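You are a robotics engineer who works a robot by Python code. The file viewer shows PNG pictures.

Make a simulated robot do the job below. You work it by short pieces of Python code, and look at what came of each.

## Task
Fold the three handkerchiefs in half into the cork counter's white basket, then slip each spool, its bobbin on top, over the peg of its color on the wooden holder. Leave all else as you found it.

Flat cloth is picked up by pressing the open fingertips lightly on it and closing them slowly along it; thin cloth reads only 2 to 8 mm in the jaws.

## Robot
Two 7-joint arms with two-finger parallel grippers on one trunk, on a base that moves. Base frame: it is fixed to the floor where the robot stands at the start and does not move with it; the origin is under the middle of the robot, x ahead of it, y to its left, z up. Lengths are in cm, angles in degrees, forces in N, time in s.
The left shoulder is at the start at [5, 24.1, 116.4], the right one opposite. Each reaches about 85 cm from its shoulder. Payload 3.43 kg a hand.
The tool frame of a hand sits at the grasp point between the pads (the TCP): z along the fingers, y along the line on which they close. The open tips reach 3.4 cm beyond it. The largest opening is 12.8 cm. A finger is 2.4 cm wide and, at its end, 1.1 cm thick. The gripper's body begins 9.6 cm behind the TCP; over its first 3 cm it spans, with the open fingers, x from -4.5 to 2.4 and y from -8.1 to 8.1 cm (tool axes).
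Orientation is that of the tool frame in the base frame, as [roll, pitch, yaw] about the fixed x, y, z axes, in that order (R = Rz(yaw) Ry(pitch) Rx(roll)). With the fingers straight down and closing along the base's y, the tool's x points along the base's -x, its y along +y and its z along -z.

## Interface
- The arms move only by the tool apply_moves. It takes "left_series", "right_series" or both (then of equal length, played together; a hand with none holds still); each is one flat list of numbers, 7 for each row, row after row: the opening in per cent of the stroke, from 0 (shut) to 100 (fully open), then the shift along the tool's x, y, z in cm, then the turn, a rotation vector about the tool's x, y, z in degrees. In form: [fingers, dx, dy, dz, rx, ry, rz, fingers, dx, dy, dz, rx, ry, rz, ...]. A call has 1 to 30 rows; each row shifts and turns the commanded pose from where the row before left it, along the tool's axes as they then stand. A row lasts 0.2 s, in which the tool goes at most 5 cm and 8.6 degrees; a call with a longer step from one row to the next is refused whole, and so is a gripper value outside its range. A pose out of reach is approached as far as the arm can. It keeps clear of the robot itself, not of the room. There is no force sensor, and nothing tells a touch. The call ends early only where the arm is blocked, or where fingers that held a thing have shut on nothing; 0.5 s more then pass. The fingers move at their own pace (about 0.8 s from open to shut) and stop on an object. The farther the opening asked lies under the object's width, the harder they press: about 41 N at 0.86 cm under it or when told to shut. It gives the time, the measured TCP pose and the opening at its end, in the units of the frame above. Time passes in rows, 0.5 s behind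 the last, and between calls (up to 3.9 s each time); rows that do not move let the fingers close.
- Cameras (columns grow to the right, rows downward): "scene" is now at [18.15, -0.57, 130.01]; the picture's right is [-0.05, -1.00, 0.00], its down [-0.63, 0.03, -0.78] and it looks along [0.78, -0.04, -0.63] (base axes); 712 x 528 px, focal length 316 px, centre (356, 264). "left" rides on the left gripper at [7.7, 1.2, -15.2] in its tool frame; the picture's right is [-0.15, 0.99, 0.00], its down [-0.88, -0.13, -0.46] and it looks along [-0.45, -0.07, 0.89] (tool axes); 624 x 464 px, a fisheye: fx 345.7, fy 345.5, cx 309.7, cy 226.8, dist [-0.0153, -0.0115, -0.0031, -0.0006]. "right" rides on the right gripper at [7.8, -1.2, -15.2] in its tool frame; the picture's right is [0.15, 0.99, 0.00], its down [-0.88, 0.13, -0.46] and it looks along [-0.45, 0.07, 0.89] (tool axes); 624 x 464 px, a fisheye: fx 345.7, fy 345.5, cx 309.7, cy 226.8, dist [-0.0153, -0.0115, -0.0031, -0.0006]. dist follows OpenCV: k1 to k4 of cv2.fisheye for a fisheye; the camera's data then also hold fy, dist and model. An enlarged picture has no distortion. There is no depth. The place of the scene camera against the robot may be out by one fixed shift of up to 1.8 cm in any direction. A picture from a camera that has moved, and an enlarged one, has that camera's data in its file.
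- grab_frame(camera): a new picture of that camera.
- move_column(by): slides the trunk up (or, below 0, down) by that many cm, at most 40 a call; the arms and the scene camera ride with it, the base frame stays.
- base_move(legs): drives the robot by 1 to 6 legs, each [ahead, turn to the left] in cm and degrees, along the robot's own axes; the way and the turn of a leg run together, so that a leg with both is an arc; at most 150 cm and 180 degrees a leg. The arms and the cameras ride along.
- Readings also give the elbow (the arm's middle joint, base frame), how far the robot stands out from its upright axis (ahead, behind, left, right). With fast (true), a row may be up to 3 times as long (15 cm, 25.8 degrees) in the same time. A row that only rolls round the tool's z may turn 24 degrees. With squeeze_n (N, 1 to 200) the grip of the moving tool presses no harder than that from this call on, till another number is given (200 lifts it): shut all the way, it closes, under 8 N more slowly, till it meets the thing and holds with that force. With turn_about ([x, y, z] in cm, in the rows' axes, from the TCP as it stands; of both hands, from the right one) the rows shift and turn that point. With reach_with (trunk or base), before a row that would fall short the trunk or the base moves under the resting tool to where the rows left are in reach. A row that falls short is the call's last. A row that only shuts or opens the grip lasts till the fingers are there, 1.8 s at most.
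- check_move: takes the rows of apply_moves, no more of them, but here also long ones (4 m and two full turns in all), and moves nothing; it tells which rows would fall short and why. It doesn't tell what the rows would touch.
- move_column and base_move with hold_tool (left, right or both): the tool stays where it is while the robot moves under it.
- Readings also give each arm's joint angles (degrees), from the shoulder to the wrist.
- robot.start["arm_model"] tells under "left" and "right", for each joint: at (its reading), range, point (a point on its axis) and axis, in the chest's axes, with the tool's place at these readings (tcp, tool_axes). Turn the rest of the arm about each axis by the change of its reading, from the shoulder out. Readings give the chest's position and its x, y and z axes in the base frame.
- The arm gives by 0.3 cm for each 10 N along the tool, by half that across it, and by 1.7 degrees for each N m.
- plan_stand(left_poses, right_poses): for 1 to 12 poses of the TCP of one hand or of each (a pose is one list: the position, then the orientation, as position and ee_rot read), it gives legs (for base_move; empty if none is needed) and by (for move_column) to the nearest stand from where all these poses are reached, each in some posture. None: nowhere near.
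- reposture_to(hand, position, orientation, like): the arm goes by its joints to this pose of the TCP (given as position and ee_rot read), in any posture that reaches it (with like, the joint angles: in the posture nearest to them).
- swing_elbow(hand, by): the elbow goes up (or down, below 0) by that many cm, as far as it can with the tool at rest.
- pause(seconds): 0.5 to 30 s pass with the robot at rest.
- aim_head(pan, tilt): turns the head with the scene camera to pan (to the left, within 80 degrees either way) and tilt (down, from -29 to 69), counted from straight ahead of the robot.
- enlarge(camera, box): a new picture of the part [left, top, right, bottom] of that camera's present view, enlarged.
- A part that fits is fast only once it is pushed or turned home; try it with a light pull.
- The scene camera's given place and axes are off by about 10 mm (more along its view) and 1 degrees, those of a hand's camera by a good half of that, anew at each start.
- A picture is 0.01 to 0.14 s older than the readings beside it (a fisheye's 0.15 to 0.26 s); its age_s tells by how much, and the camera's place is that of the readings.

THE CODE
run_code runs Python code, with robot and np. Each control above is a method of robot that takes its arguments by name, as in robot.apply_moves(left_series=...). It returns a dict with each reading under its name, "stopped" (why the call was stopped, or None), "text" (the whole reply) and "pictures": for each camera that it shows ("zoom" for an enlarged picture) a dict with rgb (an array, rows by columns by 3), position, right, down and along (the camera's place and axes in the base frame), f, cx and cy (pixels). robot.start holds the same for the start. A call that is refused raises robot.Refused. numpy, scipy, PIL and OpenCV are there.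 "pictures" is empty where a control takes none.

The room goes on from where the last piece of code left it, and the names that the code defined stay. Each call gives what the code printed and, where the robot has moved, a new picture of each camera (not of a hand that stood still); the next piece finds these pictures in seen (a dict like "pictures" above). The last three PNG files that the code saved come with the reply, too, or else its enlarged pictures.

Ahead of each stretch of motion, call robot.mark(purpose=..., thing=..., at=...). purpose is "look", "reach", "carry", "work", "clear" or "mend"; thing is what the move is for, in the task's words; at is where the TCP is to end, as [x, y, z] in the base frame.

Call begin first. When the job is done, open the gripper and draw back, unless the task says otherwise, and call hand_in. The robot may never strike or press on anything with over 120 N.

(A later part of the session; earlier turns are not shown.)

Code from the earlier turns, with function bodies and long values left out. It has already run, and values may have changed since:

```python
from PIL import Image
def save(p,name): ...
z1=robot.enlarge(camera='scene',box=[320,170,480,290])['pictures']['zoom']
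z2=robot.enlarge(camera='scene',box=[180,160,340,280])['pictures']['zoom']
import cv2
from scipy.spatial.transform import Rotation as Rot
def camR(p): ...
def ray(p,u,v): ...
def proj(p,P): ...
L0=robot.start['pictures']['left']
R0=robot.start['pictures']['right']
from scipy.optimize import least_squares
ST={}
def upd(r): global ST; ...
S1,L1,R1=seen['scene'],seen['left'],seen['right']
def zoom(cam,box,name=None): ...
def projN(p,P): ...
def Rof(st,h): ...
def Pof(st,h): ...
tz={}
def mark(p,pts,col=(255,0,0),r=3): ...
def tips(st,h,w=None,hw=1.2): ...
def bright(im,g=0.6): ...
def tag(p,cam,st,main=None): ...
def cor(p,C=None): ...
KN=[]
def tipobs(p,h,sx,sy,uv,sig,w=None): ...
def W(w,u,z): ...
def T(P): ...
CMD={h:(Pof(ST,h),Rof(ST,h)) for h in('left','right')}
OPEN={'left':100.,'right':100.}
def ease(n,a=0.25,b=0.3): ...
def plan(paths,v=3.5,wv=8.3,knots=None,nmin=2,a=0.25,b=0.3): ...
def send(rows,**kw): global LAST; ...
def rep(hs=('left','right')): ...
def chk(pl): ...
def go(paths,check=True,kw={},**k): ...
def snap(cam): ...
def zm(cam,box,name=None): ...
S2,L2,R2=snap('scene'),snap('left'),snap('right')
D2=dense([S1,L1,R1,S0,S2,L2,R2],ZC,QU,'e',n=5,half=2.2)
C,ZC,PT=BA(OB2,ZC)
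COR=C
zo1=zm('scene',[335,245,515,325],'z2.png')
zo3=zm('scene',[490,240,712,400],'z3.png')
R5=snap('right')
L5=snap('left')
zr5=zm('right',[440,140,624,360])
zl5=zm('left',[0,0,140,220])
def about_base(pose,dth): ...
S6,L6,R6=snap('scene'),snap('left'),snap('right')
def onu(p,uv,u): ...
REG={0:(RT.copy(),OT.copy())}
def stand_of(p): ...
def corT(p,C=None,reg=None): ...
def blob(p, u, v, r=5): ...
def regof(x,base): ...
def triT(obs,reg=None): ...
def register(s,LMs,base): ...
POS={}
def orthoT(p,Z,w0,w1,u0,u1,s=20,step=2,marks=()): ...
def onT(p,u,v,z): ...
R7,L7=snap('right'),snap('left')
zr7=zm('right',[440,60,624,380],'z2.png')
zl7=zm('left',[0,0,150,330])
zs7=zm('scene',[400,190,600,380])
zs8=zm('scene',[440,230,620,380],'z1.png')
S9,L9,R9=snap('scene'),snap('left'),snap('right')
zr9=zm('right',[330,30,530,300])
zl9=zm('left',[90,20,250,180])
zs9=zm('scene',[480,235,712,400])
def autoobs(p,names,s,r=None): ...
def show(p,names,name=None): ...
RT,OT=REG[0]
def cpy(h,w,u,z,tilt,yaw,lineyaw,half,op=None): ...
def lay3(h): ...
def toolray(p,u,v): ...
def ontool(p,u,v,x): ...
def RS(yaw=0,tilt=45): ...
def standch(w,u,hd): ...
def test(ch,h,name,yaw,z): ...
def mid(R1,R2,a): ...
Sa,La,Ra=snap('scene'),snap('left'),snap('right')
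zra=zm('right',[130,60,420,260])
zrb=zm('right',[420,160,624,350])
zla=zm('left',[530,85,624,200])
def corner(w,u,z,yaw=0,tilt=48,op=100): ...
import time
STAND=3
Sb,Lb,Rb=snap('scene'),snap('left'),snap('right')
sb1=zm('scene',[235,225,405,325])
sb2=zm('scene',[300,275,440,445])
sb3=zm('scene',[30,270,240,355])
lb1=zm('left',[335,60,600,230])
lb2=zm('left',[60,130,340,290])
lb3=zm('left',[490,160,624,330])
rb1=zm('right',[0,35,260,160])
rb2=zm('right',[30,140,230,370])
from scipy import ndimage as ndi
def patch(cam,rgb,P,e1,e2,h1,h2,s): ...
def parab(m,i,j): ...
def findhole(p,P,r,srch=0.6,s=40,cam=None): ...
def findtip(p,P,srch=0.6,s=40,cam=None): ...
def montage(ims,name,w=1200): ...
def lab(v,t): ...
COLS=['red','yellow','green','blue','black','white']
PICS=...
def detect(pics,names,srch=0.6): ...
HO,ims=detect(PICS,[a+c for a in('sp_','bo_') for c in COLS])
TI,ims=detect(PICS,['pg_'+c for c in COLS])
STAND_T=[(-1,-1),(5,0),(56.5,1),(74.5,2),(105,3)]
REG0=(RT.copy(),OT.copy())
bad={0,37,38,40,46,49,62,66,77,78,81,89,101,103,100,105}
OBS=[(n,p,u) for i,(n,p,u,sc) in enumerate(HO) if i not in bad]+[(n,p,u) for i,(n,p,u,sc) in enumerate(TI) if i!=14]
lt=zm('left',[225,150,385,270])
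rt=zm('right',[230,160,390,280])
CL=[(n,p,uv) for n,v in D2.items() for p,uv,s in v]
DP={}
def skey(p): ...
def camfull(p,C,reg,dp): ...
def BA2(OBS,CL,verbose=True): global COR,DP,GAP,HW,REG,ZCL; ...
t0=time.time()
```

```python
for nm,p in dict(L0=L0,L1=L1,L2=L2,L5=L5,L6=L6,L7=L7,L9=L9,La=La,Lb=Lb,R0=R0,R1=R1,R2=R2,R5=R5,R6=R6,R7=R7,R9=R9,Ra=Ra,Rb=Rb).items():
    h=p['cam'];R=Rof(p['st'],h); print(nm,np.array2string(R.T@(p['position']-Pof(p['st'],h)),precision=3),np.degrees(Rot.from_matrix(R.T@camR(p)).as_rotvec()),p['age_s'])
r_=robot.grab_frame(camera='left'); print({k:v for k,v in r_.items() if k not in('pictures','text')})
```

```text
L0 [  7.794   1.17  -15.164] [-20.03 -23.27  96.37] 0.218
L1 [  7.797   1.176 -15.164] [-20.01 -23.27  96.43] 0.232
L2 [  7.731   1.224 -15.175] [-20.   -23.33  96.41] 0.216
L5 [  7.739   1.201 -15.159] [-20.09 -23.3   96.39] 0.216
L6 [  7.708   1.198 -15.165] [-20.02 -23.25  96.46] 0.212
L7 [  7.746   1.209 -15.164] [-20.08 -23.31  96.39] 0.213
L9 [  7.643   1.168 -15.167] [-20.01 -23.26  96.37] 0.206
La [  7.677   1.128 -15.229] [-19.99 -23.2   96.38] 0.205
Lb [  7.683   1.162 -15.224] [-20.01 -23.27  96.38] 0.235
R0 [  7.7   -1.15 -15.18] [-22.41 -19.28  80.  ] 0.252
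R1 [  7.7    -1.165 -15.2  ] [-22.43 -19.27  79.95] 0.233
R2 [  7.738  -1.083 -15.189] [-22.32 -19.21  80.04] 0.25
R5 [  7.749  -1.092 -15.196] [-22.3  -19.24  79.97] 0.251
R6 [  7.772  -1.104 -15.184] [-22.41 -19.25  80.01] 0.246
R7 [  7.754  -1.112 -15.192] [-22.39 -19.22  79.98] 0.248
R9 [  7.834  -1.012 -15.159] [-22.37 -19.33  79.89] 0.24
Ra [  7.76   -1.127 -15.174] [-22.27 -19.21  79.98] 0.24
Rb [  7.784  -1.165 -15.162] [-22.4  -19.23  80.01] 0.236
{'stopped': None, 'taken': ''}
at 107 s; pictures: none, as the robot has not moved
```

```python
MOUNT={'left':np.array([7.724,1.183,-15.18]),'right':np.array([7.755,-1.12,-15.18])}
def fixst(p):
    h=p['cam']
    if h!='scene': p['st']=dict(p['st']); p['st'][h+'_position']=list(np.array(p['position'])-Rof(p['st'],h)@MOUNT[h])
    return p
for p in list(tz.values())+[lt,rt]: fixst(p)
tipobs(lt,'left',1,-1,(119,225),4);tipobs(lt,'left',-1,-1,(152,365),4);tipobs(lt,'left',1,1,(443,176),4)
tipobs(rt,'right',1,-1,(785-624,168),4);tipobs(rt,'right',1,1,(1106-624,214),4);tipobs(rt,'right',-1,1,(1077-624,357),5)
ex,ims=detect(dict(sb2=sb2,rb2=rb2),['sp_red','sp_blue'],1.0); montage(ims,'z1.png')
OBS=[o for o in OBS if not(o[0] in('sp_red','sp_blue') and (o[1] is sb2 or o[1] is rb2))]+[(n,p,u) for n,p,u,sc in ex if sc>0.8]
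BA2(OBS,CL)
ZTAB=83.62; ZHOLD=85.27
GEO={'sp':dict(a=0.3,b=1.2,H=5.3,r=0.36,R=1.5),'bo':dict(a=0.0,b=0.35,H=1.08,r=0.30,R=1.05)}
def gp(kind,w,u,zb,yaw,op,back=0.0,tilt=45):
    g=GEO[kind]; y=np.radians(yaw); a=g['a']-back
    return corner(w+a*np.cos(y),u+a*np.sin(y),zb+g['b'],yaw,tilt,op)
OP={'sp':37,'bo':29}
w,u,_=POS['sp_white']
robot.mark(purpose='reach',thing='white spool',at=[float(x) for x in gp('sp',w,u,ZTAB,8,0)[0]])
pl={'left':[gp('sp',w-1,u-3,ZTAB+8.5,5,37,back=5),gp('sp',w,u,ZTAB+3.5,8,37,back=3),gp('sp',w,u,ZTAB,8,37)]}
print(chk(plan(pl)))
print(chk(plan({'left':pl['left']+[gp('sp',30,10,94.5,0,0),gp('sp',*POS['pg_white'][:2],93.7,-18,0),gp('sp',*POS['pg_white'][:2],ZHOLD,-18,0)]})))
```

```text
{'scene': array([ 0.92,  1.32, -0.38, -0.29,  0.48,  0.47]), 'left': array([-0.49,  0.46,  0.36, -0.35,  0.25,  0.37]), 'right': array([ 0.29,  0.02,  0.04,  0.25,  0.  , -0.12])} 
sd [0.06 0.09 0.09 0.07 0.07 0.05 0.05 0.04 0.08 0.09 0.1  0.09 0.05 0.04 0.09 0.08 0.09 0.09 0.09 0.02 0.06] 
Z,hw,gap [83.7   1.16  0.06] rms 1.1433155228308751 
stands [[-0.03 -0.05 -0.01]
 [ 0.08  0.02  0.01]
 [ 0.05 -0.03  0.  ]
 [ 0.02 -0.04 -0.02]]
bo_black [ 26.05 -15.58  84.7 ] [0.07 0.07 0.1 ]
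bo_blue [30.71  5.68 84.7 ] [0.07 0.08 0.1 ]
bo_green [41.27 22.   84.68] [0.09 0.1  0.1 ]
bo_red [38.59  8.23 84.7 ] [0.08 0.09 0.1 ]
bo_white [31.42 33.36 84.69] [0.09 0.1  0.1 ]
bo_yellow [34.   13.96 84.7 ] [0.07 0.09 0.1 ]
pg_black [ 36.51 -22.44  93.16] [0.08 0.08 0.09]
pg_blue [ 36.46 -17.25  93.16] [0.08 0.08 0.09]
pg_green [ 36.42 -12.05  93.16] [0.08 0.08 0.09]
pg_red [36.29 -1.64 93.16] [0.07 0.08 0.09]
pg_white [ 36.58 -27.64  93.16] [0.09 0.08 0.09]
pg_yellow [36.35 -6.84 93.16] [0.07 0.08 0.09]
sp_black [ 14.66 -17.95  88.95] [0.07 0.07 0.09]
sp_blue [  5.22 -14.46  88.94] [0.09 0.09 0.09]
sp_green [32.4  21.26 88.94] [0.08 0.1  0.09]
sp_red [ 14.89 -25.14  88.95] [0.55 0.23 0.09]
sp_white [37.3  30.17 88.94] [0.09 0.11 0.09]
sp_yellow [ 24.06 -26.55  88.95] [0.08 0.07 0.09]
{('left', 107.0): array([-0.01, -0.09, -0.14,  0.01,  0.03,  0.01]), ('left', 11.6): array([ 0.05,  0.04,  0.04, -0.01, -0.02,  0.05]), ('left', 14.9): array([ 0.03, -0.05,  0.  , -0.01, -0.01,  0.  ]), ('left', 35.5): array([ 0.  , -0.05,  0.02, -0.02, -0.01, -0.02]), ('left', 59.7): array([-0.01, -0.01, -0.02, -0.  ,  0.01, -0.  ]), ('left', 75.4): array([ 0.07, -0.08,  0.04, -0.03, -0.04, -0.03]), ('left', 90.3): array([-0.07,  0.02, -0.07,  0.05,  0.04, -0.04]), ('right', 107.0): array([-0.16, -0.07, -0.05, -0.02,  0.07, -0.  ]), ('right', 11.6): array([-0.07, -0.01,  0.02,  0.01,  0.03, -0.03]), ('right', 14.9): array([ 0.01, -0.02,  0.02, -0.  , -0.  ,  0.01]), ('right', 35.5): array([ 0.02,  0.08,  0.01,  0.02, -0.01,  0.03]), ('right', 59.7): array([ 0.  ,  0.07, -0.07,  0.  ,  0.03,  0.02]), ('right', 75.4): array([-0.02, -0.  , -0.01,  0.  ,  0.01, -0.01]), ('right', 90.3): array([-0.04,  0.03, -0.08,  0.06,  0.03, -0.  ])}
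every row is in reach
every row is in reach
at 107 s; pictures: scene, z1.png
```

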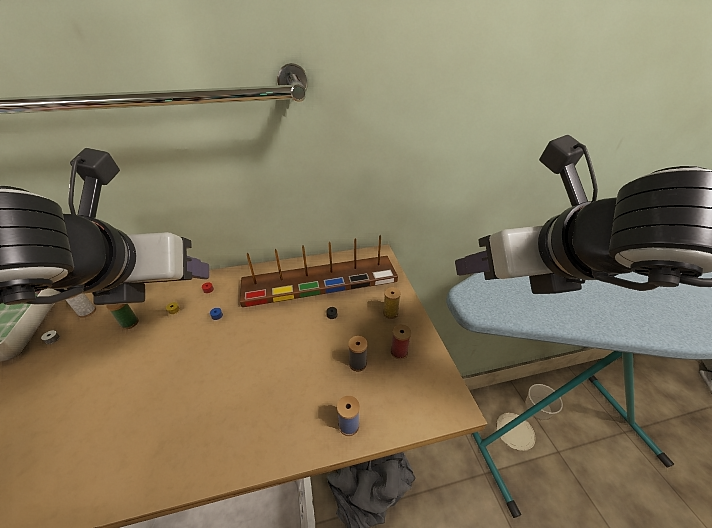

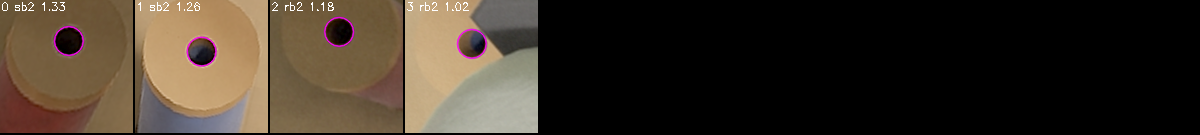

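```python
for n,p,u_,sc in ex: print(n,onT(p,*u_,88.94))
POS['sp_red']=np.mean([onT(p,*u_,88.94) for n,p,u_,sc in ex if n=='sp_red'],0)
def toolT(p):
    # tool pose in the counter frame, from the camera's told pose
    h=p['cam'];R=Rof(p['st'],h); return T(np.array(p['position'])-R@MOUNT[h]),RT.T@R
def zat(cam,P,half):
    # enlarged picture round a counter-frame point
    m=snap(cam); u,v=proj(corT(m),P); hh,ww=m['rgb'].shape[:2]; hx,hy=(half,half) if np.isscalar(half) else half
    box=[int(max(0,u-hx)),int(max(0,v-hy)),int(min(ww,u+hx)),int(min(hh,v+hy))]
    p=zoom(cam,box); return tag(p,cam,ST,m if cam=='scene' else None)
def look_obj(h,n,name='z1.png'):
    g=GEO[n[:2]]; p=zat(h,POS[n],75); uv,sc,v,Q=findhole(p,POS[n],g['r'],0.6)
    P,R=toolT(p); o=R.T@(Q-P); Pc,Rc=CMD[h]
    print(n,'hole',Q,'sc %.2f'%sc,'d',Q-POS[n],'in tool',o,'tool-cmd',P-T(Pc))
    im=bright(p['rgb'],0.75).copy(); cv2.drawMarker(im,(int(round(uv[0])),int(round(uv[1]))),(255,0,255),cv2.MARKER_CROSS,9,1)
    if name: Image.fromarray(im).save(name)
    return dict(p=p,Q=Q,o=o,R=R,sc=sc,im=im)
r=go(pl,v=3.3,knots=[0,7,9,11.5],b=0.35)
m=look_obj('left','sp_white')
```

```text
sp_red [ 15.4  -25.17  88.94]
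sp_blue [  5.39 -14.38  88.94]
sp_red [ 15.62 -25.18  88.94]
sp_blue [  5.57 -14.38  88.94]
rows 13
left T [36.08 29.99 88.1 ] err [ 0.02 -0.    0.03] rot [ 0.14 -0.2  -0.14] w 4.76 q [81.7, 69.0, -100.1, 93.1, -136.6, 44.7, 66.0] elb [ -5.16  41.99 114.1 ]
t 109.8 chest [27.01, -3.45, 116.27]
sp_white hole [37.4  30.28 88.94] sc 1.05 d [0.1  0.11 0.  ] in tool [ 1.62 -0.04  0.41] tool-cmd [-0.07  0.04  0.01]
at 110 s; pictures: scene, left, z1.png
```

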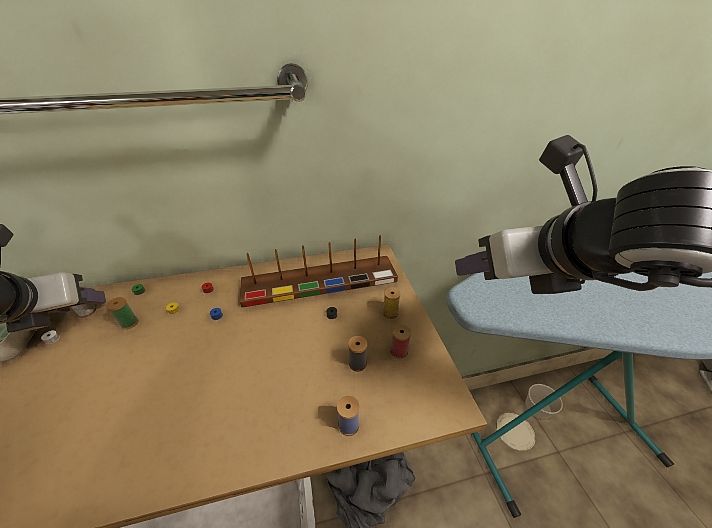

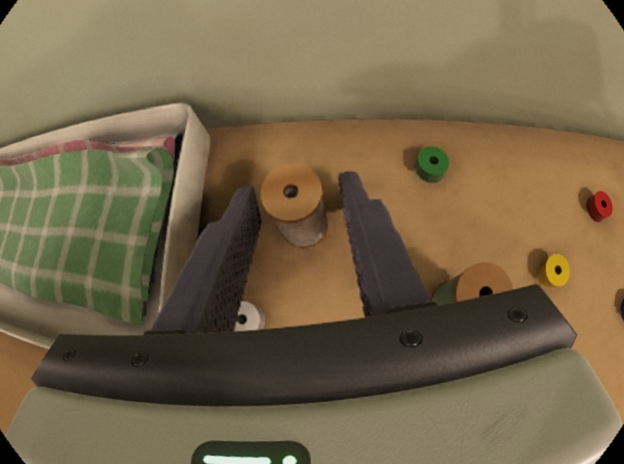

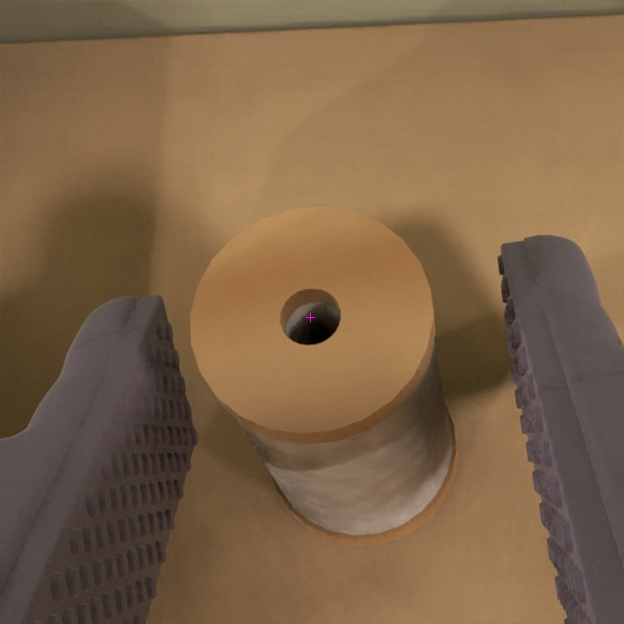

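```python
HELD={}
def grip(h,n,N=12):
    r=send({h:[[0,0,0,0,0,0,0]]},squeeze_n=N); print('width',ST[h+'_width'],'t',ST['clock'])
    m=look_obj(h,n); HELD[h]=dict(n=n,o=m['o'],up=m['R'].T@np.array([0,0,1.]),p=m['p']); return m
def circles(p,top,up,kind,im=None,cam=None):
    cam=cam or corT(p); g=GEO[kind]; im=bright(p['rgb'],0.75).copy() if im is None else im
    e1=np.cross(up,[1,0,0]);e1/=np.linalg.norm(e1);e2=np.cross(up,e1); a=np.linspace(0,2*np.pi,36,endpoint=False)
    for c,r_ in((top,g['R']),(top,g['r']),(top-up*g['H'],g['R'])):
        for u,v in projN(cam,c+r_*(np.cos(a)[:,None]*e1+np.sin(a)[:,None]*e2)): cv2.circle(im,(int(round(u*8)),int(round(v*8))),6,(255,0,255),-1,cv2.LINE_AA,3)
    return im
m=grip('left','sp_white')
Image.fromarray(circles(m['p'],m['Q'],np.array([0,0,1.]),'sp')).save('z1.png')
```

```text
width 2.84 t 111.6
sp_white hole [37.28 30.26 88.94] sc 1.06 d [-0.02  0.09  0.  ] in tool [ 1.54 -0.05  0.31] tool-cmd [-0.07  0.03  0.  ]
at 112 s; pictures: scene, left, z1.png
```

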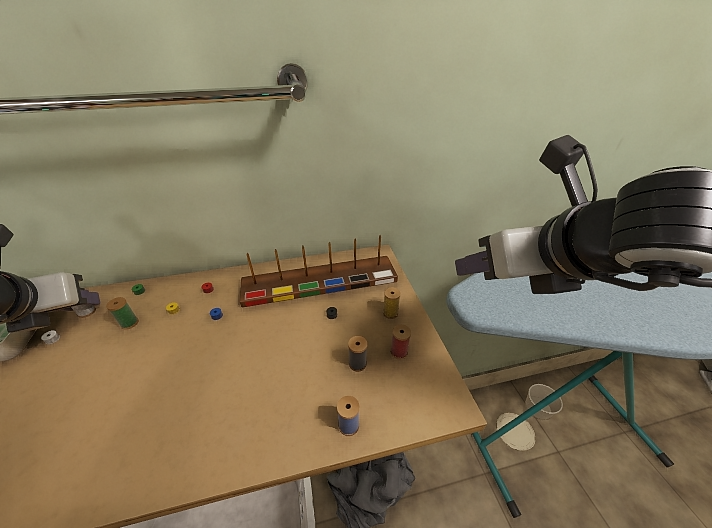

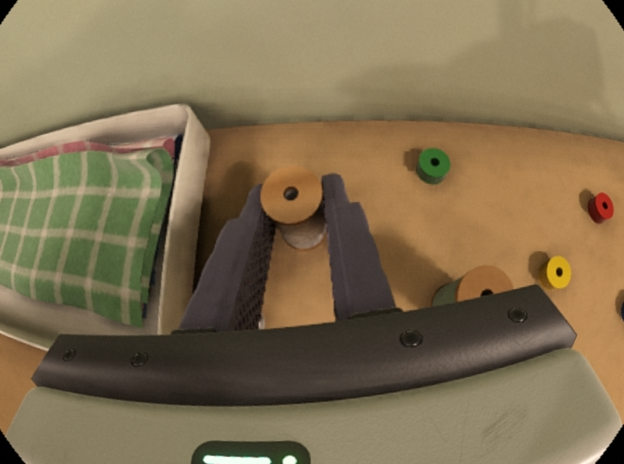

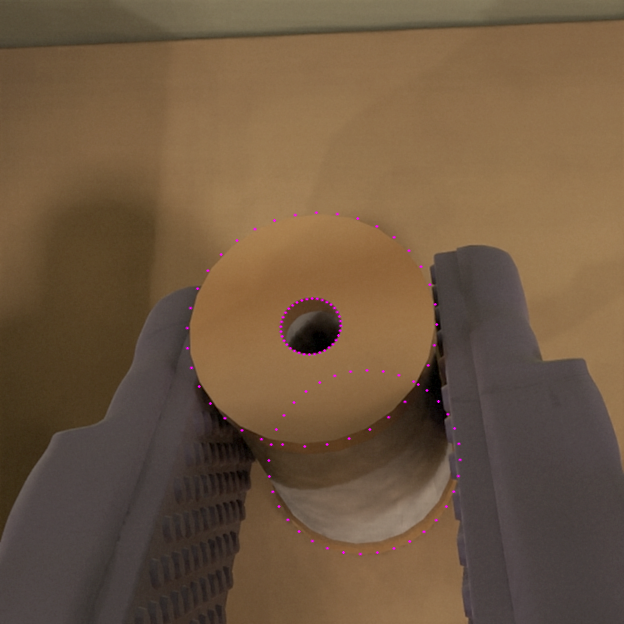

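```python
def hp(h,w,u,zb,yaw,op=0,tilt=45):
    # hand pose that puts the held thing's bottom centre at (w,u,zb)
    H=HELD[h]; g=GEO[H['n'][:2]]; R=RS(yaw,tilt); return (W(w,u,zb)-R@(H['o']-g['H']*H['up']),R,op)
def settle(): upd(robot.pause(seconds=0.5))
def align(h,c,names=('z1.png','z2.png'),half=(150,80)):
    H=HELD[h]; kind=H['n'][:2]; g=GEO[kind]; i=COLS.index(c); tip=POS['pg_'+c]
    m=snap(h); P,R=toolT(m); top=P+R@H['o']
    p=zat(h,top,70); uv,sc,v,Q=findhole(p,top,g['r'],0.5); ims=[lab(v,'held %.2f'%sc)]
    obs=[]
    for j in (i-2,i-1,i+1,i+2):
        if 0<=j<6:
            n='pg_'+COLS[j]; u0=proj(corT(m),POS[n])
            if not(20<u0[0]<604 and 20<u0[1]<290): continue
            q=zat(h,POS[n],40); u2,s2,v2,Q2=findtip(q,POS[n],0.45); ims.append(lab(v2,'%s %.2f'%(COLS[j],s2)))
            if s2>0.85: obs.append((n,q,u2)); print('  tip',n,'%.2f'%s2,Q2-POS[n])
    def f(d):
        r=[]
        for n,q,u2 in obs:
            o,dd=ray(corT(q),*u2); r+=list(np.cross(POS[n]-(o+d),dd)/0.025)
        return np.r_[r,d/np.array([0.15,0.15,0.1])]
    d=least_squares(f,np.zeros(3)).x
    up=R@H['up']; bot=Q+d-g['H']*up
    print('held slip',Q-top,'cam offset',d,'up',up,'\nbottom',bot,'peg',tip,'ERR',tip-bot)
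    cam=corT(p); cam['position']=cam['position']+d
    s=zat('scene',tip+[0,0,1.5],(34,25)); im2=circles(s,Q+d,up,kind); u3,s3,v3,Q3=findtip(s,tip,0.45); print('scene tip %.2f'%s3,Q3-tip)
    u,v=proj(corT(s),tip); cv2.drawMarker(im2,(int(round(u)),int(round(v))),(0,255,255),cv2.MARKER_CROSS,9,1)
    montage([circles(p,Q+d,up,kind,cam=cam),np.vstack([np.pad(x,((0,0),(0,110-x.shape[1]),(0,0))) for x in ims])[:624]],names[0],760); Image.fromarray(im2).save(names[1])
    return tip-bot
w,u,_=m['Q']; pw,pu,pz=POS['pg_white']
robot.mark(purpose='carry',thing='white spool',at=[float(x) for x in hp('left',pw,pu,ZHOLD,-18)[0]])
r=go({'left':[hp('left',w-0.3,u,ZTAB+3,8),hp('left',w-4,u-4,93,5),hp('left',30,3,95.2,-6),hp('left',33,pu+6,95.2,-16),hp('left',pw,pu,pz+0.6,-18)]},v=3.8,b=0.35,knots=[0,1.3,4,10,17,20])
settle(); e=align('left','white')
```

```text
rows 28
left T [ 35.4  -27.36  98.17] err [ 0.1  -0.08 -0.03] rot [ 0.3  0.1 -0. ] w 2.84 q [89.7, -8.4, -92.7, 51.1, -127.2, 61.8, 61.6] elb [  6.72   4.84 116.  ]
t 117.7 chest [27.0, -3.46, 116.23]
held slip [-0.03 -0.01  0.  ] cam offset [0. 0. 0.] up [-0.01 -0.    1.  ] 
bottom [ 36.6  -27.61  93.69] peg [ 36.58 -27.64  93.16] ERR [-0.02 -0.03 -0.53]
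scene tip 0.87 [ 0.04  0.12 -0.36]
at 118 s; pictures: scene, left, z1.png, z2.png
```

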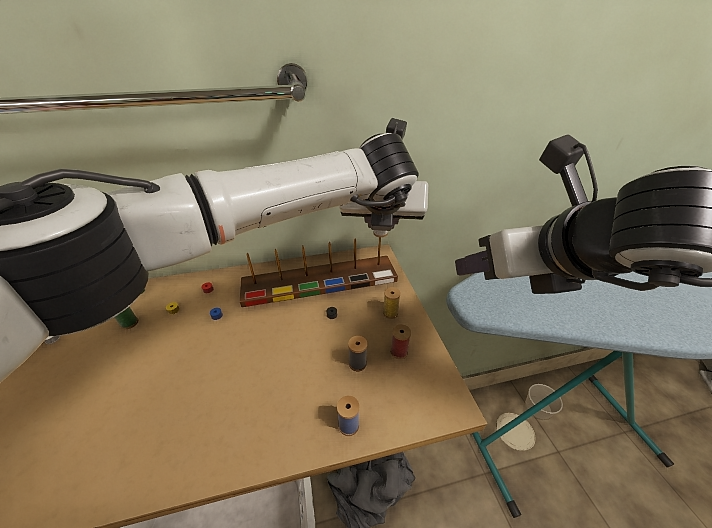

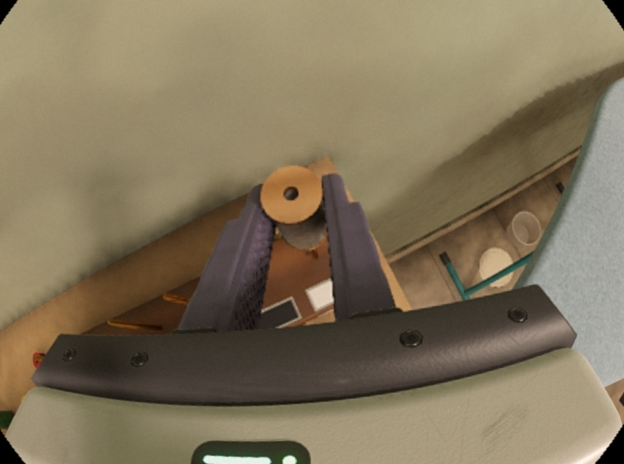

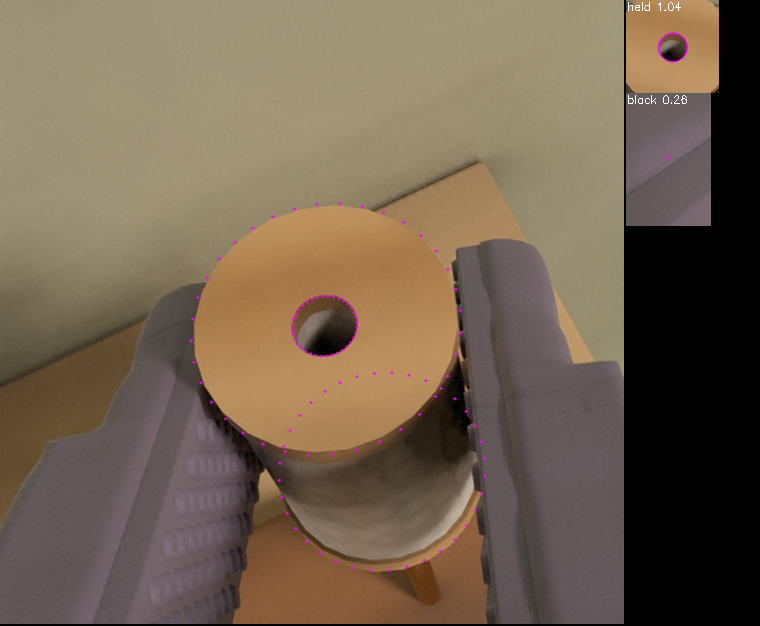

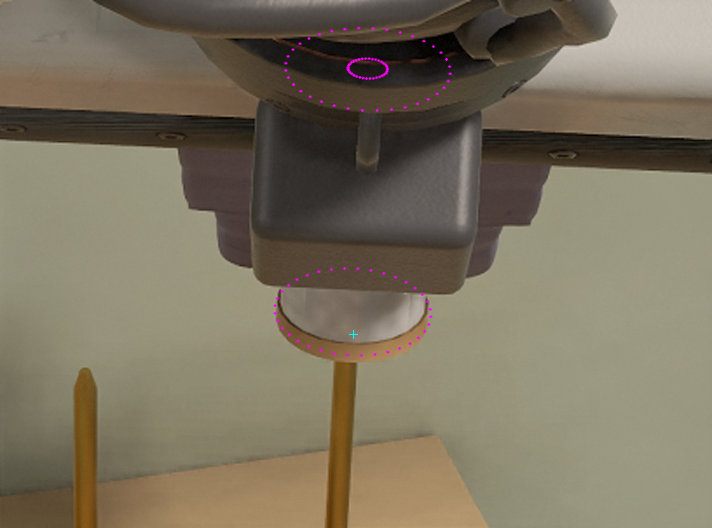

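```python
def sideview(cam,c,bot,kind,s=50,zpeg=(1.6,3.2)):
    g=GEO[kind]; tip=POS['pg_'+c]; m=snap(cam); cm=corT(m); dist=np.linalg.norm(tip-cm['position'])
    hpx=int(max(22,3.6*m['f']/dist*1.15)); p=zat(cam,tip,hpx if cam!='scene' else (int(hpx*1.35),hpx)); q=corT(p)
    d=tip-q['position']; e1=np.cross(d,[0,0,1.]); e1/=np.linalg.norm(e1); e2=np.array([0,0,-1.]); n=np.cross(e1,e2)
    C0=tip-np.array([0,0,0.6]); im=patch(q,p['rgb'],C0,e1,e2,2.6,3.2,s); cx,cy=(im.shape[1]-1)/2,(im.shape[0]-1)/2
    f=cv2.GaussianBlur(np.log(im.astype('float32')+12),(0,0),1.2); gx=cv2.Sobel(f,cv2.CV_32F,1,0); gy=cv2.Sobel(f,cv2.CV_32F,0,1)
    def topx(X):
        r_=X-q['position']; t=((C0-q['position'])@n)/(r_@n); Y=q['position']+r_*t[:,None]-C0; return np.c_[cx+s*Y@e1,cy+s*Y@e2]
    def score(pts,nr):
        a=np.stack([ndi.map_coordinates(gx[...,k],[pts[:,1],pts[:,0]],order=1)*nr[:,0]+ndi.map_coordinates(gy[...,k],[pts[:,1],pts[:,0]],order=1)*nr[:,1] for k in range(3)],1)
        return np.sqrt(np.linalg.norm(a,axis=1)).mean()
    zz=np.linspace(*zpeg,25); rows=cy+s*(zz-0.6); xs=np.arange(-0.45,0.451,0.01)
    pts=lambda x:np.r_[np.c_[np.full(25,cx+s*(x-0.22)),rows],np.c_[np.full(25,cx+s*(x+0.22)),rows]]
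    xp=xs[np.argmax([score(pts(x),np.tile([1.,0],(50,1))) for x in xs])]
    toward=-d*[1,1,0]/np.linalg.norm(d[:2]); a=np.radians(np.linspace(-95,95,60))
    arc=topx(bot+g['R']*0.99*(np.cos(a)[:,None]*toward+np.sin(a)[:,None]*e1)); t=np.gradient(arc,axis=0); nr=np.c_[t[:,1],-t[:,0]]; nr/=np.linalg.norm(nr,axis=1)[:,None]
    ys=np.arange(-0.26,0.261,0.02); xs2=np.arange(-0.4,0.401,0.02); M=np.array([[score(arc+s*np.array([x,y]),nr) for x in xs2] for y in ys])
    i,j=parab(M,*np.unravel_index(M.argmax(),M.shape)); xo=xs2[0]+0.02*j; yo=ys[0]+0.02*i
    v=bright(im,0.7).copy()
    for x,y in np.r_[arc[::3]+s*np.array([xo,yo]),pts(xp)[::4]]: cv2.circle(v,(int(round(x*8)),int(round(y*8))),5,(255,0,255),-1,cv2.LINE_AA,3)
    off=(bot-tip)@e1+xo-xp
    print('  %s: e1 %s peg x %.2f obj dx %.2f dy %.2f => obj-peg along e1 %.2f'%(cam,e1[:2],xp,xo,yo,off))
    return e1[:2],off,lab(v,cam)
def heldbot(h):
    H=HELD[h]; g=GEO[H['n'][:2]]; m=snap(h); P,R=toolT(m); top=P+R@H['o']
    p=zat(h,top,70); uv,sc,v,Q=findhole(p,top,g['r'],0.5); up=R@H['up']
    print('  held slip',Q-top,'%.2f'%sc,'up',up); return Q-g['H']*up,Q,up,p
def align(h,c,others=None):
    kind=HELD[h]['n'][:2]; tip=POS['pg_'+c]; bot,Q,up,p=heldbot(h); print('  model obj-peg',bot-tip)
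    A=[np.eye(2)/0.13];b=[(bot-tip)[:2]/0.13]; ims=[]
    for cam in others or ('scene','right' if h=='left' else 'left'):
        e1,off,v=sideview(cam,c,bot,kind,zpeg=(1.6,3.2) if kind=='sp' else (0.9,1.6)); ims.append(v); A.append(e1[None]/0.03); b.append([off/0.03])
    x=np.linalg.lstsq(np.vstack(A),np.concatenate(b),rcond=None)[0]; print('  OBJ-PEG',x,'gap',bot[2]-tip[2])
    im=circles(p,Q,up,kind); cam=corT(p)
    a=np.linspace(0,2*np.pi,12,endpoint=False); zb=ZHOLD if kind=='sp' else ZHOLD+5.3
    for u,v in projN(cam,np.c_[tip[0]+0.22*np.cos(a),tip[1]+0.22*np.sin(a),np.full(12,zb)]): cv2.circle(im,(int(round(u*8)),int(round(v*8))),6,(0,255,255),-1,cv2.LINE_AA,3)
    ims=[cv2.resize(v,None,fx=1.5,fy=1.5,interpolation=cv2.INTER_CUBIC) for v in ims]
    montage(ims+[im],'z1.png',1420); return x
x=align('left','white')
```

```text
held slip [-0.03 -0.01  0.  ] 1.04 up [-0.01 -0.    1.  ]
  model obj-peg [0.02 0.03 0.53]
  scene: e1 [-0.31 -0.95] peg x -0.12 obj dx -0.00 dy -0.26 => obj-peg along e1 0.08
  right: e1 [ 0.3  -0.95] peg x 0.04 obj dx 0.00 dy -0.04 => obj-peg along e1 -0.07
  OBJ-PEG [-0.18 -0.  ] gap 0.5251544218475601
at 118 s; pictures: z1.png
```

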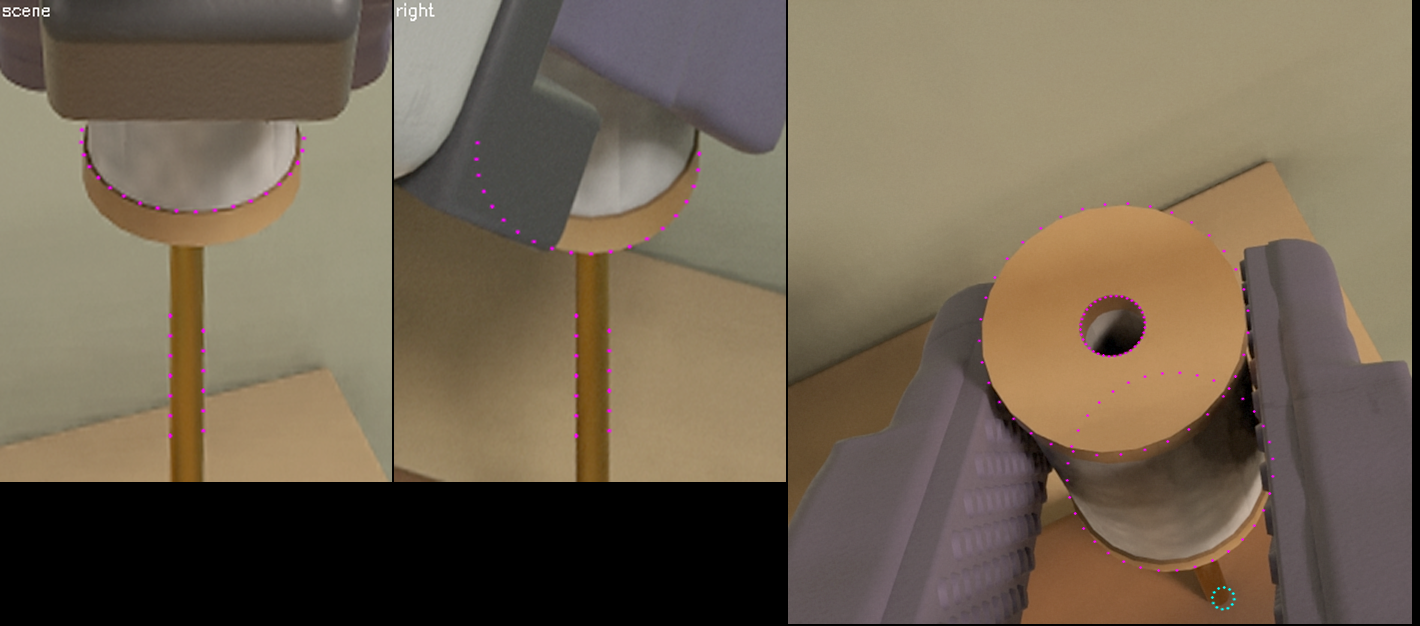

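```python
GEO['sp']['R']=1.46
def shift(h,d,op=None):
    P,R=CMD[h]; return (P+RT@np.array(d,float),R,OPEN[h] if op is None else op)
def down(h,steps,dxy=(0,0),op=None):
    R=CMD[h][1]; rows=[]
    for k,s_ in enumerate(steps):
        d=np.array([dxy[0],dxy[1],0.]) if k==0 else np.zeros(3)
        rows.append([OPEN[h] if op is None else op,*(R.T@(RT@(d+[0,0,-s_]))),0,0,0])
    r=send({h:rows}); rep([h]); return r
r=down('left',[0.05,0.15,0.25,0.3,0.35,0.45,0.45],(0.07,0.02))
bot,Q,up,p=heldbot('left'); print(bot-POS['pg_white'])
Image.fromarray(circles(p,Q,up,'sp')).save('z1.png'); save(zat('scene',POS['pg_white']-[0,0,2],(40,30)),'z2.png')
```

```text
left T [ 35.46 -27.26  96.14] err [ 0.09 -0.   -0.06] rot [ 0.3  0.1 -0. ] w 2.84 q [87.8, -8.5, -93.8, 50.7, -128.7, 60.3, 62.7] elb [  6.72   4.85 114.9 ]
t 119.8 chest [27.01, -3.45, 116.23]
  held slip [-0.03 -0.    0.  ] 1.05 up [-0.01 -0.    1.  ]
[ 0.08  0.08 -1.44]
at 120 s; pictures: scene, left, z1.png, z2.png
```

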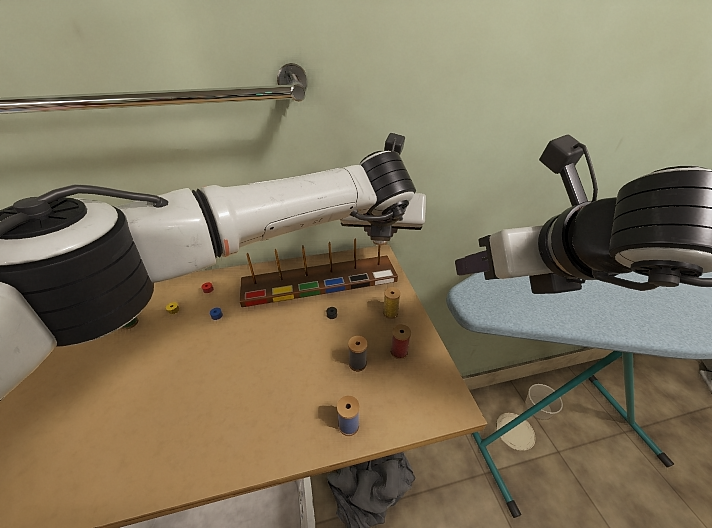

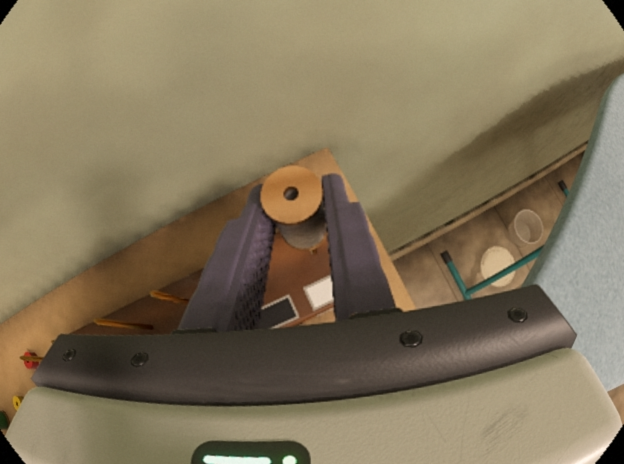

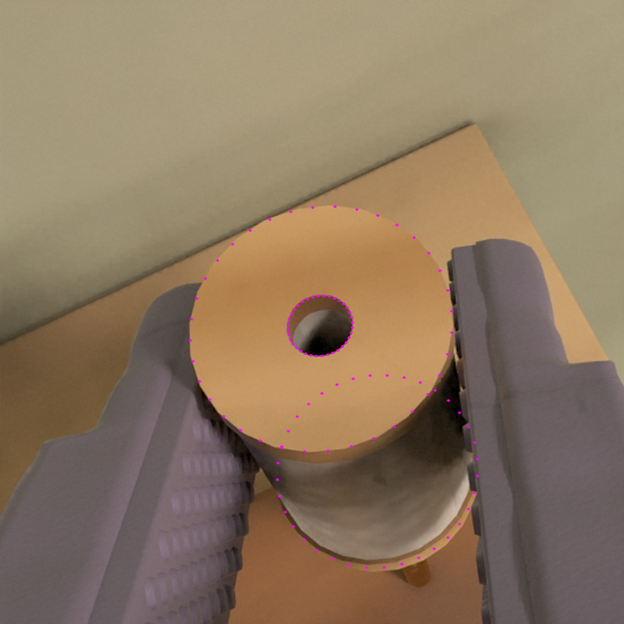

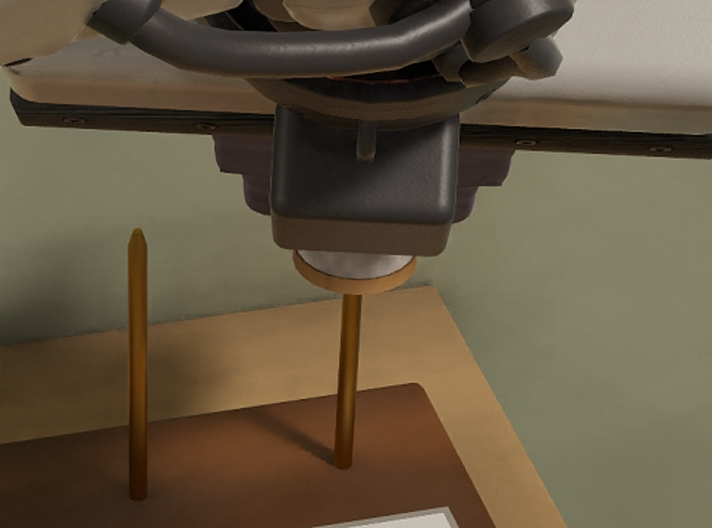

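```python
def seat(h,dz):
    n=max(3,int(np.ceil(dz/0.95))+1); s=np.diff(np.r_[0,ease(n,0.2,0.45)])*dz
    return down(h,list(s))
def letgo(h,op):
    return send({h:[[op,0,0,0,0,0,0]]})
def backoff(h,d,op=None):
    P,R=CMD[h]; return (P-d*R[:,2],R,OPEN[h] if op is None else op)
r=seat('left',bot[2]-(ZHOLD-0.03))
bot,Q,up,p=heldbot('left'); print(bot)
robot.mark(purpose='clear',thing='white spool',at=[float(x) for x in backoff('left',7)[0]])
letgo('left',31)
w,u,_=POS['sp_green']
robot.mark(purpose='reach',thing='green spool',at=[float(x) for x in gp('sp',w,u,ZTAB,0,0)[0]])
r=go({'left':[backoff('left',4),backoff('left',8.5),gp('sp',27,-2,ZTAB+9,-9,37),gp('sp',w,u-1.5,ZTAB+6.5,-1,37,back=5.5),gp('sp',w,u,ZTAB+3,0,37,back=3),gp('sp',w,u,ZTAB,0,37)]},v=3.8,a=0.2,b=0.3,knots=[0,2,3.8,9.5,15,17,19.3])
m=look_obj('left','sp_green')
save(zat('scene',POS['pg_white']-[0,0,4],(40,30)),'z2.png')
```

```text
left T [ 35.5  -27.31  89.9 ] err [ 0.12 -0.05  0.18] rot [ 0.3  0.2 -0. ] w 2.84 q [81.7, -10.1, -97.0, 46.7, -133.2, 54.8, 65.4] elb [  6.     4.07 111.6 ]
t 121.5 chest [26.99, -3.45, 116.24]
  held slip [-0.03 -0.    0.  ] 0.91 up [-0.01 -0.    1.  ]
[ 36.71 -27.61  85.46]
rows 29
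left T [31.13 21.21 88.09] err [-0.01 -0.05  0.02] rot [ 0.21  0.1  -0.21] w 4.73 q [83.9, 68.8, -104.4, 108.9, -145.0, 50.0, 75.0] elb [ -5.05  41.9  114.4 ]
t 128.5 chest [27.01, -3.46, 116.28]
sp_green hole [32.5  21.31 88.94] sc 1.15 d [0.09 0.05 0.  ] in tool [ 1.63 -0.05  0.41] tool-cmd [-0.09 -0.01  0.  ]
at 129 s; pictures: scene, left, z1.png, z2.png
```

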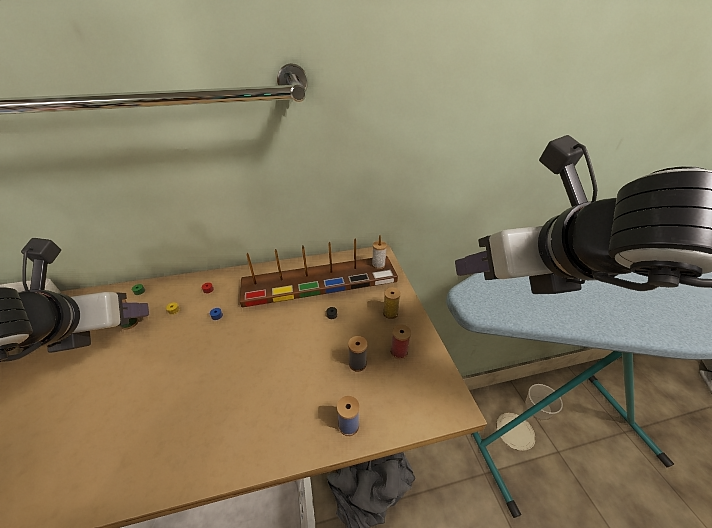

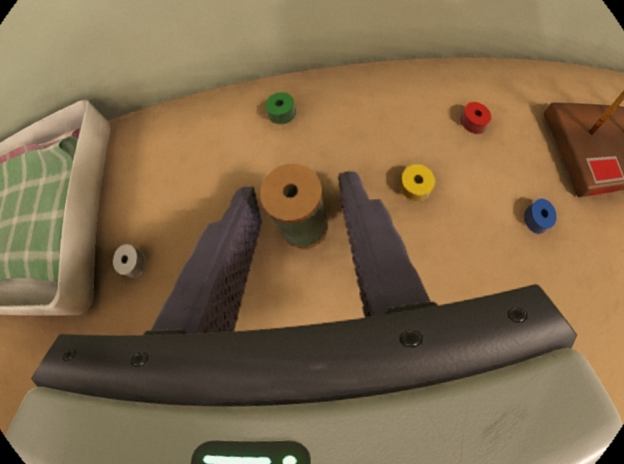

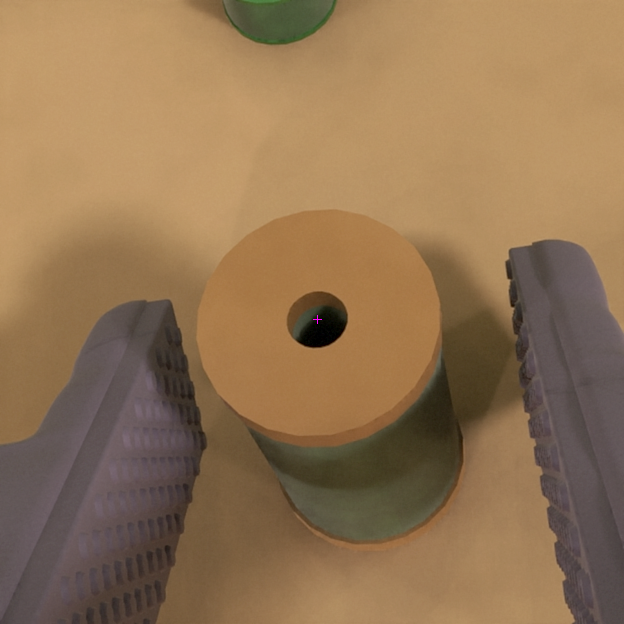

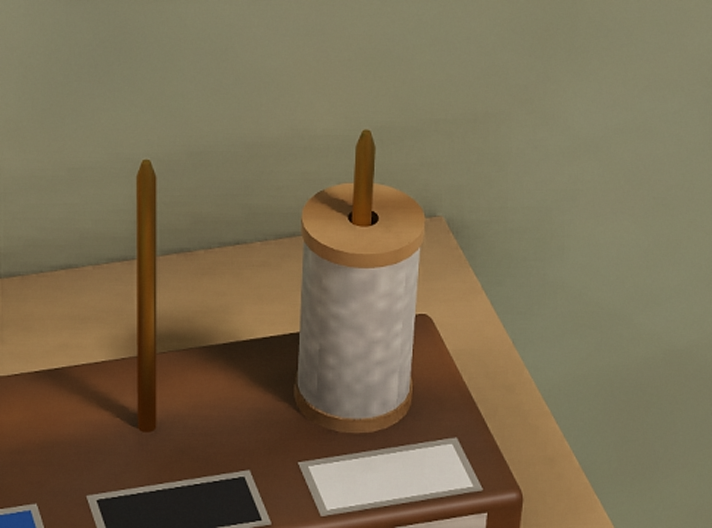

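```python
ZHOLD=85.43
def pegcheck():
    s=zm('scene',[235,225,405,325]); out=[]
    for c in COLS:
        uv,sc,v,Q=findtip(s,POS['pg_'+c],0.5); out.append('%s %.2f (%.2f %.2f)'%(c,sc,*(Q-POS['pg_'+c])[1:]))
    print('pegs:',' | '.join(out)); return s
_=pegcheck()
m=grip('left','sp_green')
w,u,_=m['Q']; pw,pu,pz=POS['pg_green']
robot.mark(purpose='carry',thing='green spool',at=[float(x) for x in hp('left',pw,pu,ZHOLD,-4)[0]])
r=go({'left':[hp('left',w-0.2,u,ZTAB+3,0),hp('left',w-1.5,u-5,92.5,-1),hp('left',31,4,95.2,-2),hp('left',33.3,pu+4,95.2,-4),hp('left',pw,pu,pz+0.6,-4)]},v=3.8,b=0.35,knots=[0,1.3,3.8,7.2,10.7,13.5])
settle(); x=align('left','green')
```

```text
pegs: red 0.99 (0.18 0.10) | yellow 0.99 (0.18 0.08) | green 0.99 (0.18 0.05) | blue 0.99 (0.17 0.04) | black 0.99 (0.14 0.04) | white 0.97 (0.13 0.05)
width 2.81 t 130.5
sp_green hole [32.44 21.3  88.94] sc 1.14 d [0.04 0.04 0.  ] in tool [ 1.62 -0.03  0.38] tool-cmd [-0.12  0.01 -0.01]
rows 17
left T [ 35.1  -11.94  98.12] err [ 0.09  0.04 -0.06] rot [ 0.08 -0.1  -0.28] w 2.81 q [92.6, 15.4, -96.2, 81.4, -130.9, 73.1, 80.2] elb [  8.76  17.55 117.4 ]
t 134.3 chest [27.02, -3.45, 116.19]
  held slip [-0.02  0.02  0.  ] 1.14 up [0. 0. 1.]
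  model obj-peg [-0.02  0.06  0.52]
  scene: e1 [-0.02 -1.  ] peg x -0.16 obj dx -0.03 dy -0.26 => obj-peg along e1 0.06
  right: e1 [ 0.68 -0.73] peg x 0.04 obj dx 0.09 dy 0.01 => obj-peg along e1 -0.01
  OBJ-PEG [-0.07 -0.05] gap 0.5249101322557266
at 135 s; pictures: scene, left, z1.png
```

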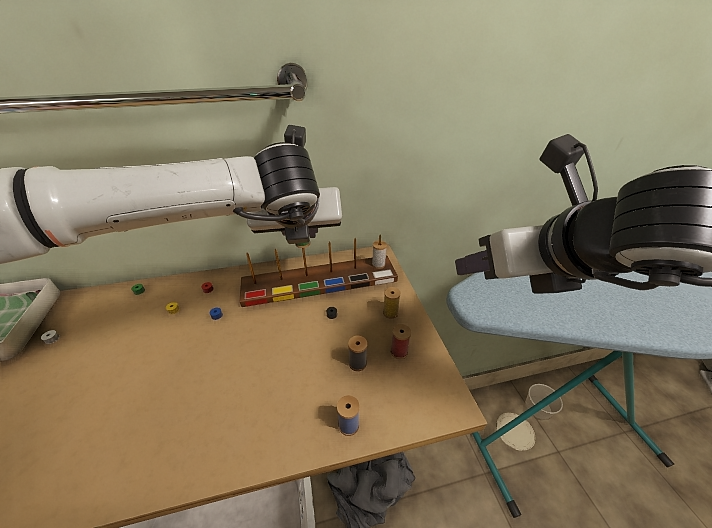

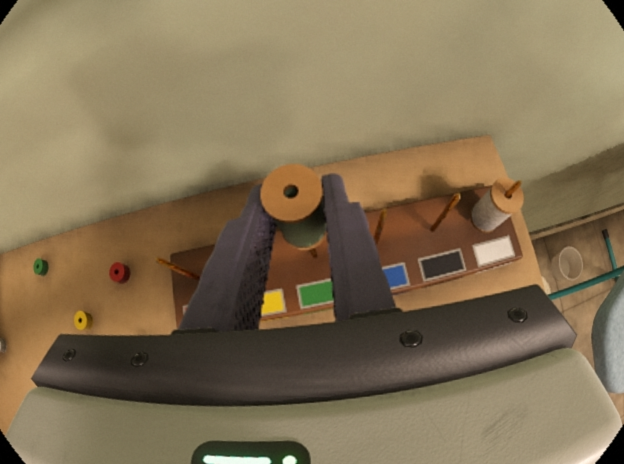

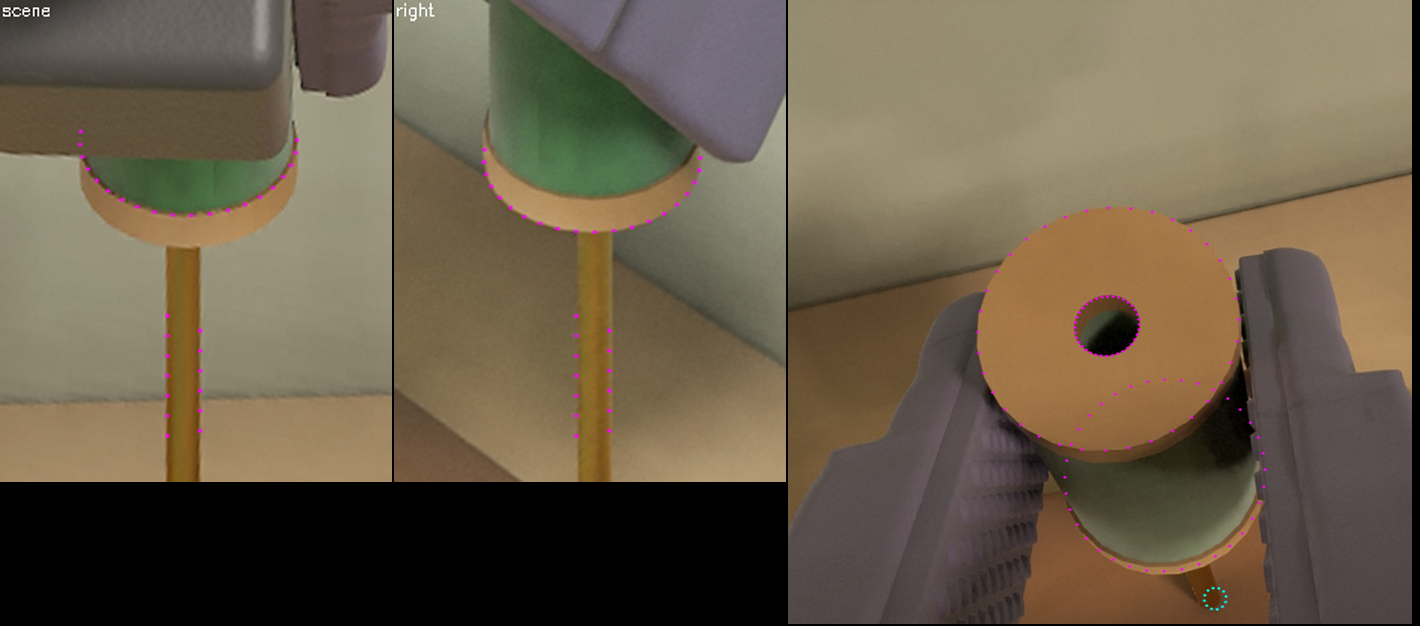

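```python
def insert(h,x,zseat):
    bot=heldbot(h)[0]; dz=bot[2]-zseat
    first=[0.05,0.15,0.25,0.3,0.4] if dz>4 else [0.04,0.12,0.2,0.25,0.3]
    rest=dz-sum(first); vmax=1.0 if dz>4 else 0.45
    n=max(3,int(np.ceil(rest/(0.72*vmax)))); s=np.diff(np.r_[0,ease(n,0.25,0.4)])*rest
    r=down(h,first+list(s),(-x[0],-x[1])); bot,Q,up,p=heldbot(h); print('  bottom',bot,'pressed',(Pof(ST,h)-CMD[h][0])[2])
    P,R=toolT(p); slip=np.linalg.norm(Q-(P+R@HELD[h]['o'])); Image.fromarray(circles(p,Q,up,HELD[h]['n'][:2])).save('z3.png')
    return (not r.get('stopped')) and slip<0.3 and abs(bot[2]-zseat)<0.3
ok=insert('left',x,ZHOLD); print(ok)
if ok:
    robot.mark(purpose='clear',thing='green spool',at=[float(x) for x in backoff('left',7)[0]])
    letgo('left',31)
    w,u,_=POS['sp_red']
    robot.mark(purpose='reach',thing='red spool',at=[float(x) for x in gp('sp',w,u,ZTAB,12,0)[0]])
    PARKL=(W(24,16,98),RS(-18),29)
    Pr,Rr=CMD['right']
    r=go({'left':[backoff('left',4),backoff('left',8.5),(W(26,4,97.5),RS(-11),29),(W(24.5,13,98),RS(-16),29),PARKL],
          'right':[(Pr+RT@np.array([-0.8,1,-0.5]),Rr,37),(W(12.5,-33,98.5),RS(4),37),gp('sp',w,u,ZTAB+6.5,10,37,back=4.5),gp('sp',w,u,ZTAB+3,12,37,back=2.6),gp('sp',w,u,ZTAB,12,37)]},v=3.6,a=0.2,b=0.3,knots=[0,2,3.8,8,10.2,12.5])
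    m=look_obj('right','sp_red')
```

```text
held slip [-0.02  0.02  0.  ] 1.14 up [0. 0. 1.]
left T [ 35.18 -11.94  89.92] err [ 0.1  -0.01 -0.01] rot [ 0.08  0.   -0.28] w 2.81 q [84.9, 13.9, -100.7, 78.2, -138.7, 67.2, 85.4] elb [  8.64  16.73 113.3 ]
t 138.2 chest [27.01, -3.45, 116.38]
  held slip [-0.03  0.01  0.  ] 1.00 up [0. 0. 1.]
  bottom [ 36.47 -11.96  85.49] pressed -0.0099658739282944
True
rows 18
left T [24.01 15.92 97.93] err [ 0.01 -0.08 -0.07] rot [ 0.34  0.2  -0.14] w 3.62 q [98.0, 79.8, -102.1, 127.3, -125.4, 53.1, 51.6] elb [-10.19  44.76 116.8 ]
right T [ 14.3  -25.44  88.07] err [ 0.02 -0.01 -0.  ] rot [-0.17  0.1   0.07] w 4.78 q [79.5, 48.0, -103.7, 128.2, -154.4, 61.8, 78.6] elb [-11.99 -56.32 111.7 ]
t 142.6 chest [27.02, -3.46, 116.2]
sp_red hole [ 15.71 -25.2   88.94] sc 1.17 d [ 0.2  -0.03  0.  ] in tool [1.61 0.07 0.37] tool-cmd [ 0.04  0.02 -0.01]
at 143 s; pictures: scene, right, left, z3.png, z1.png
```

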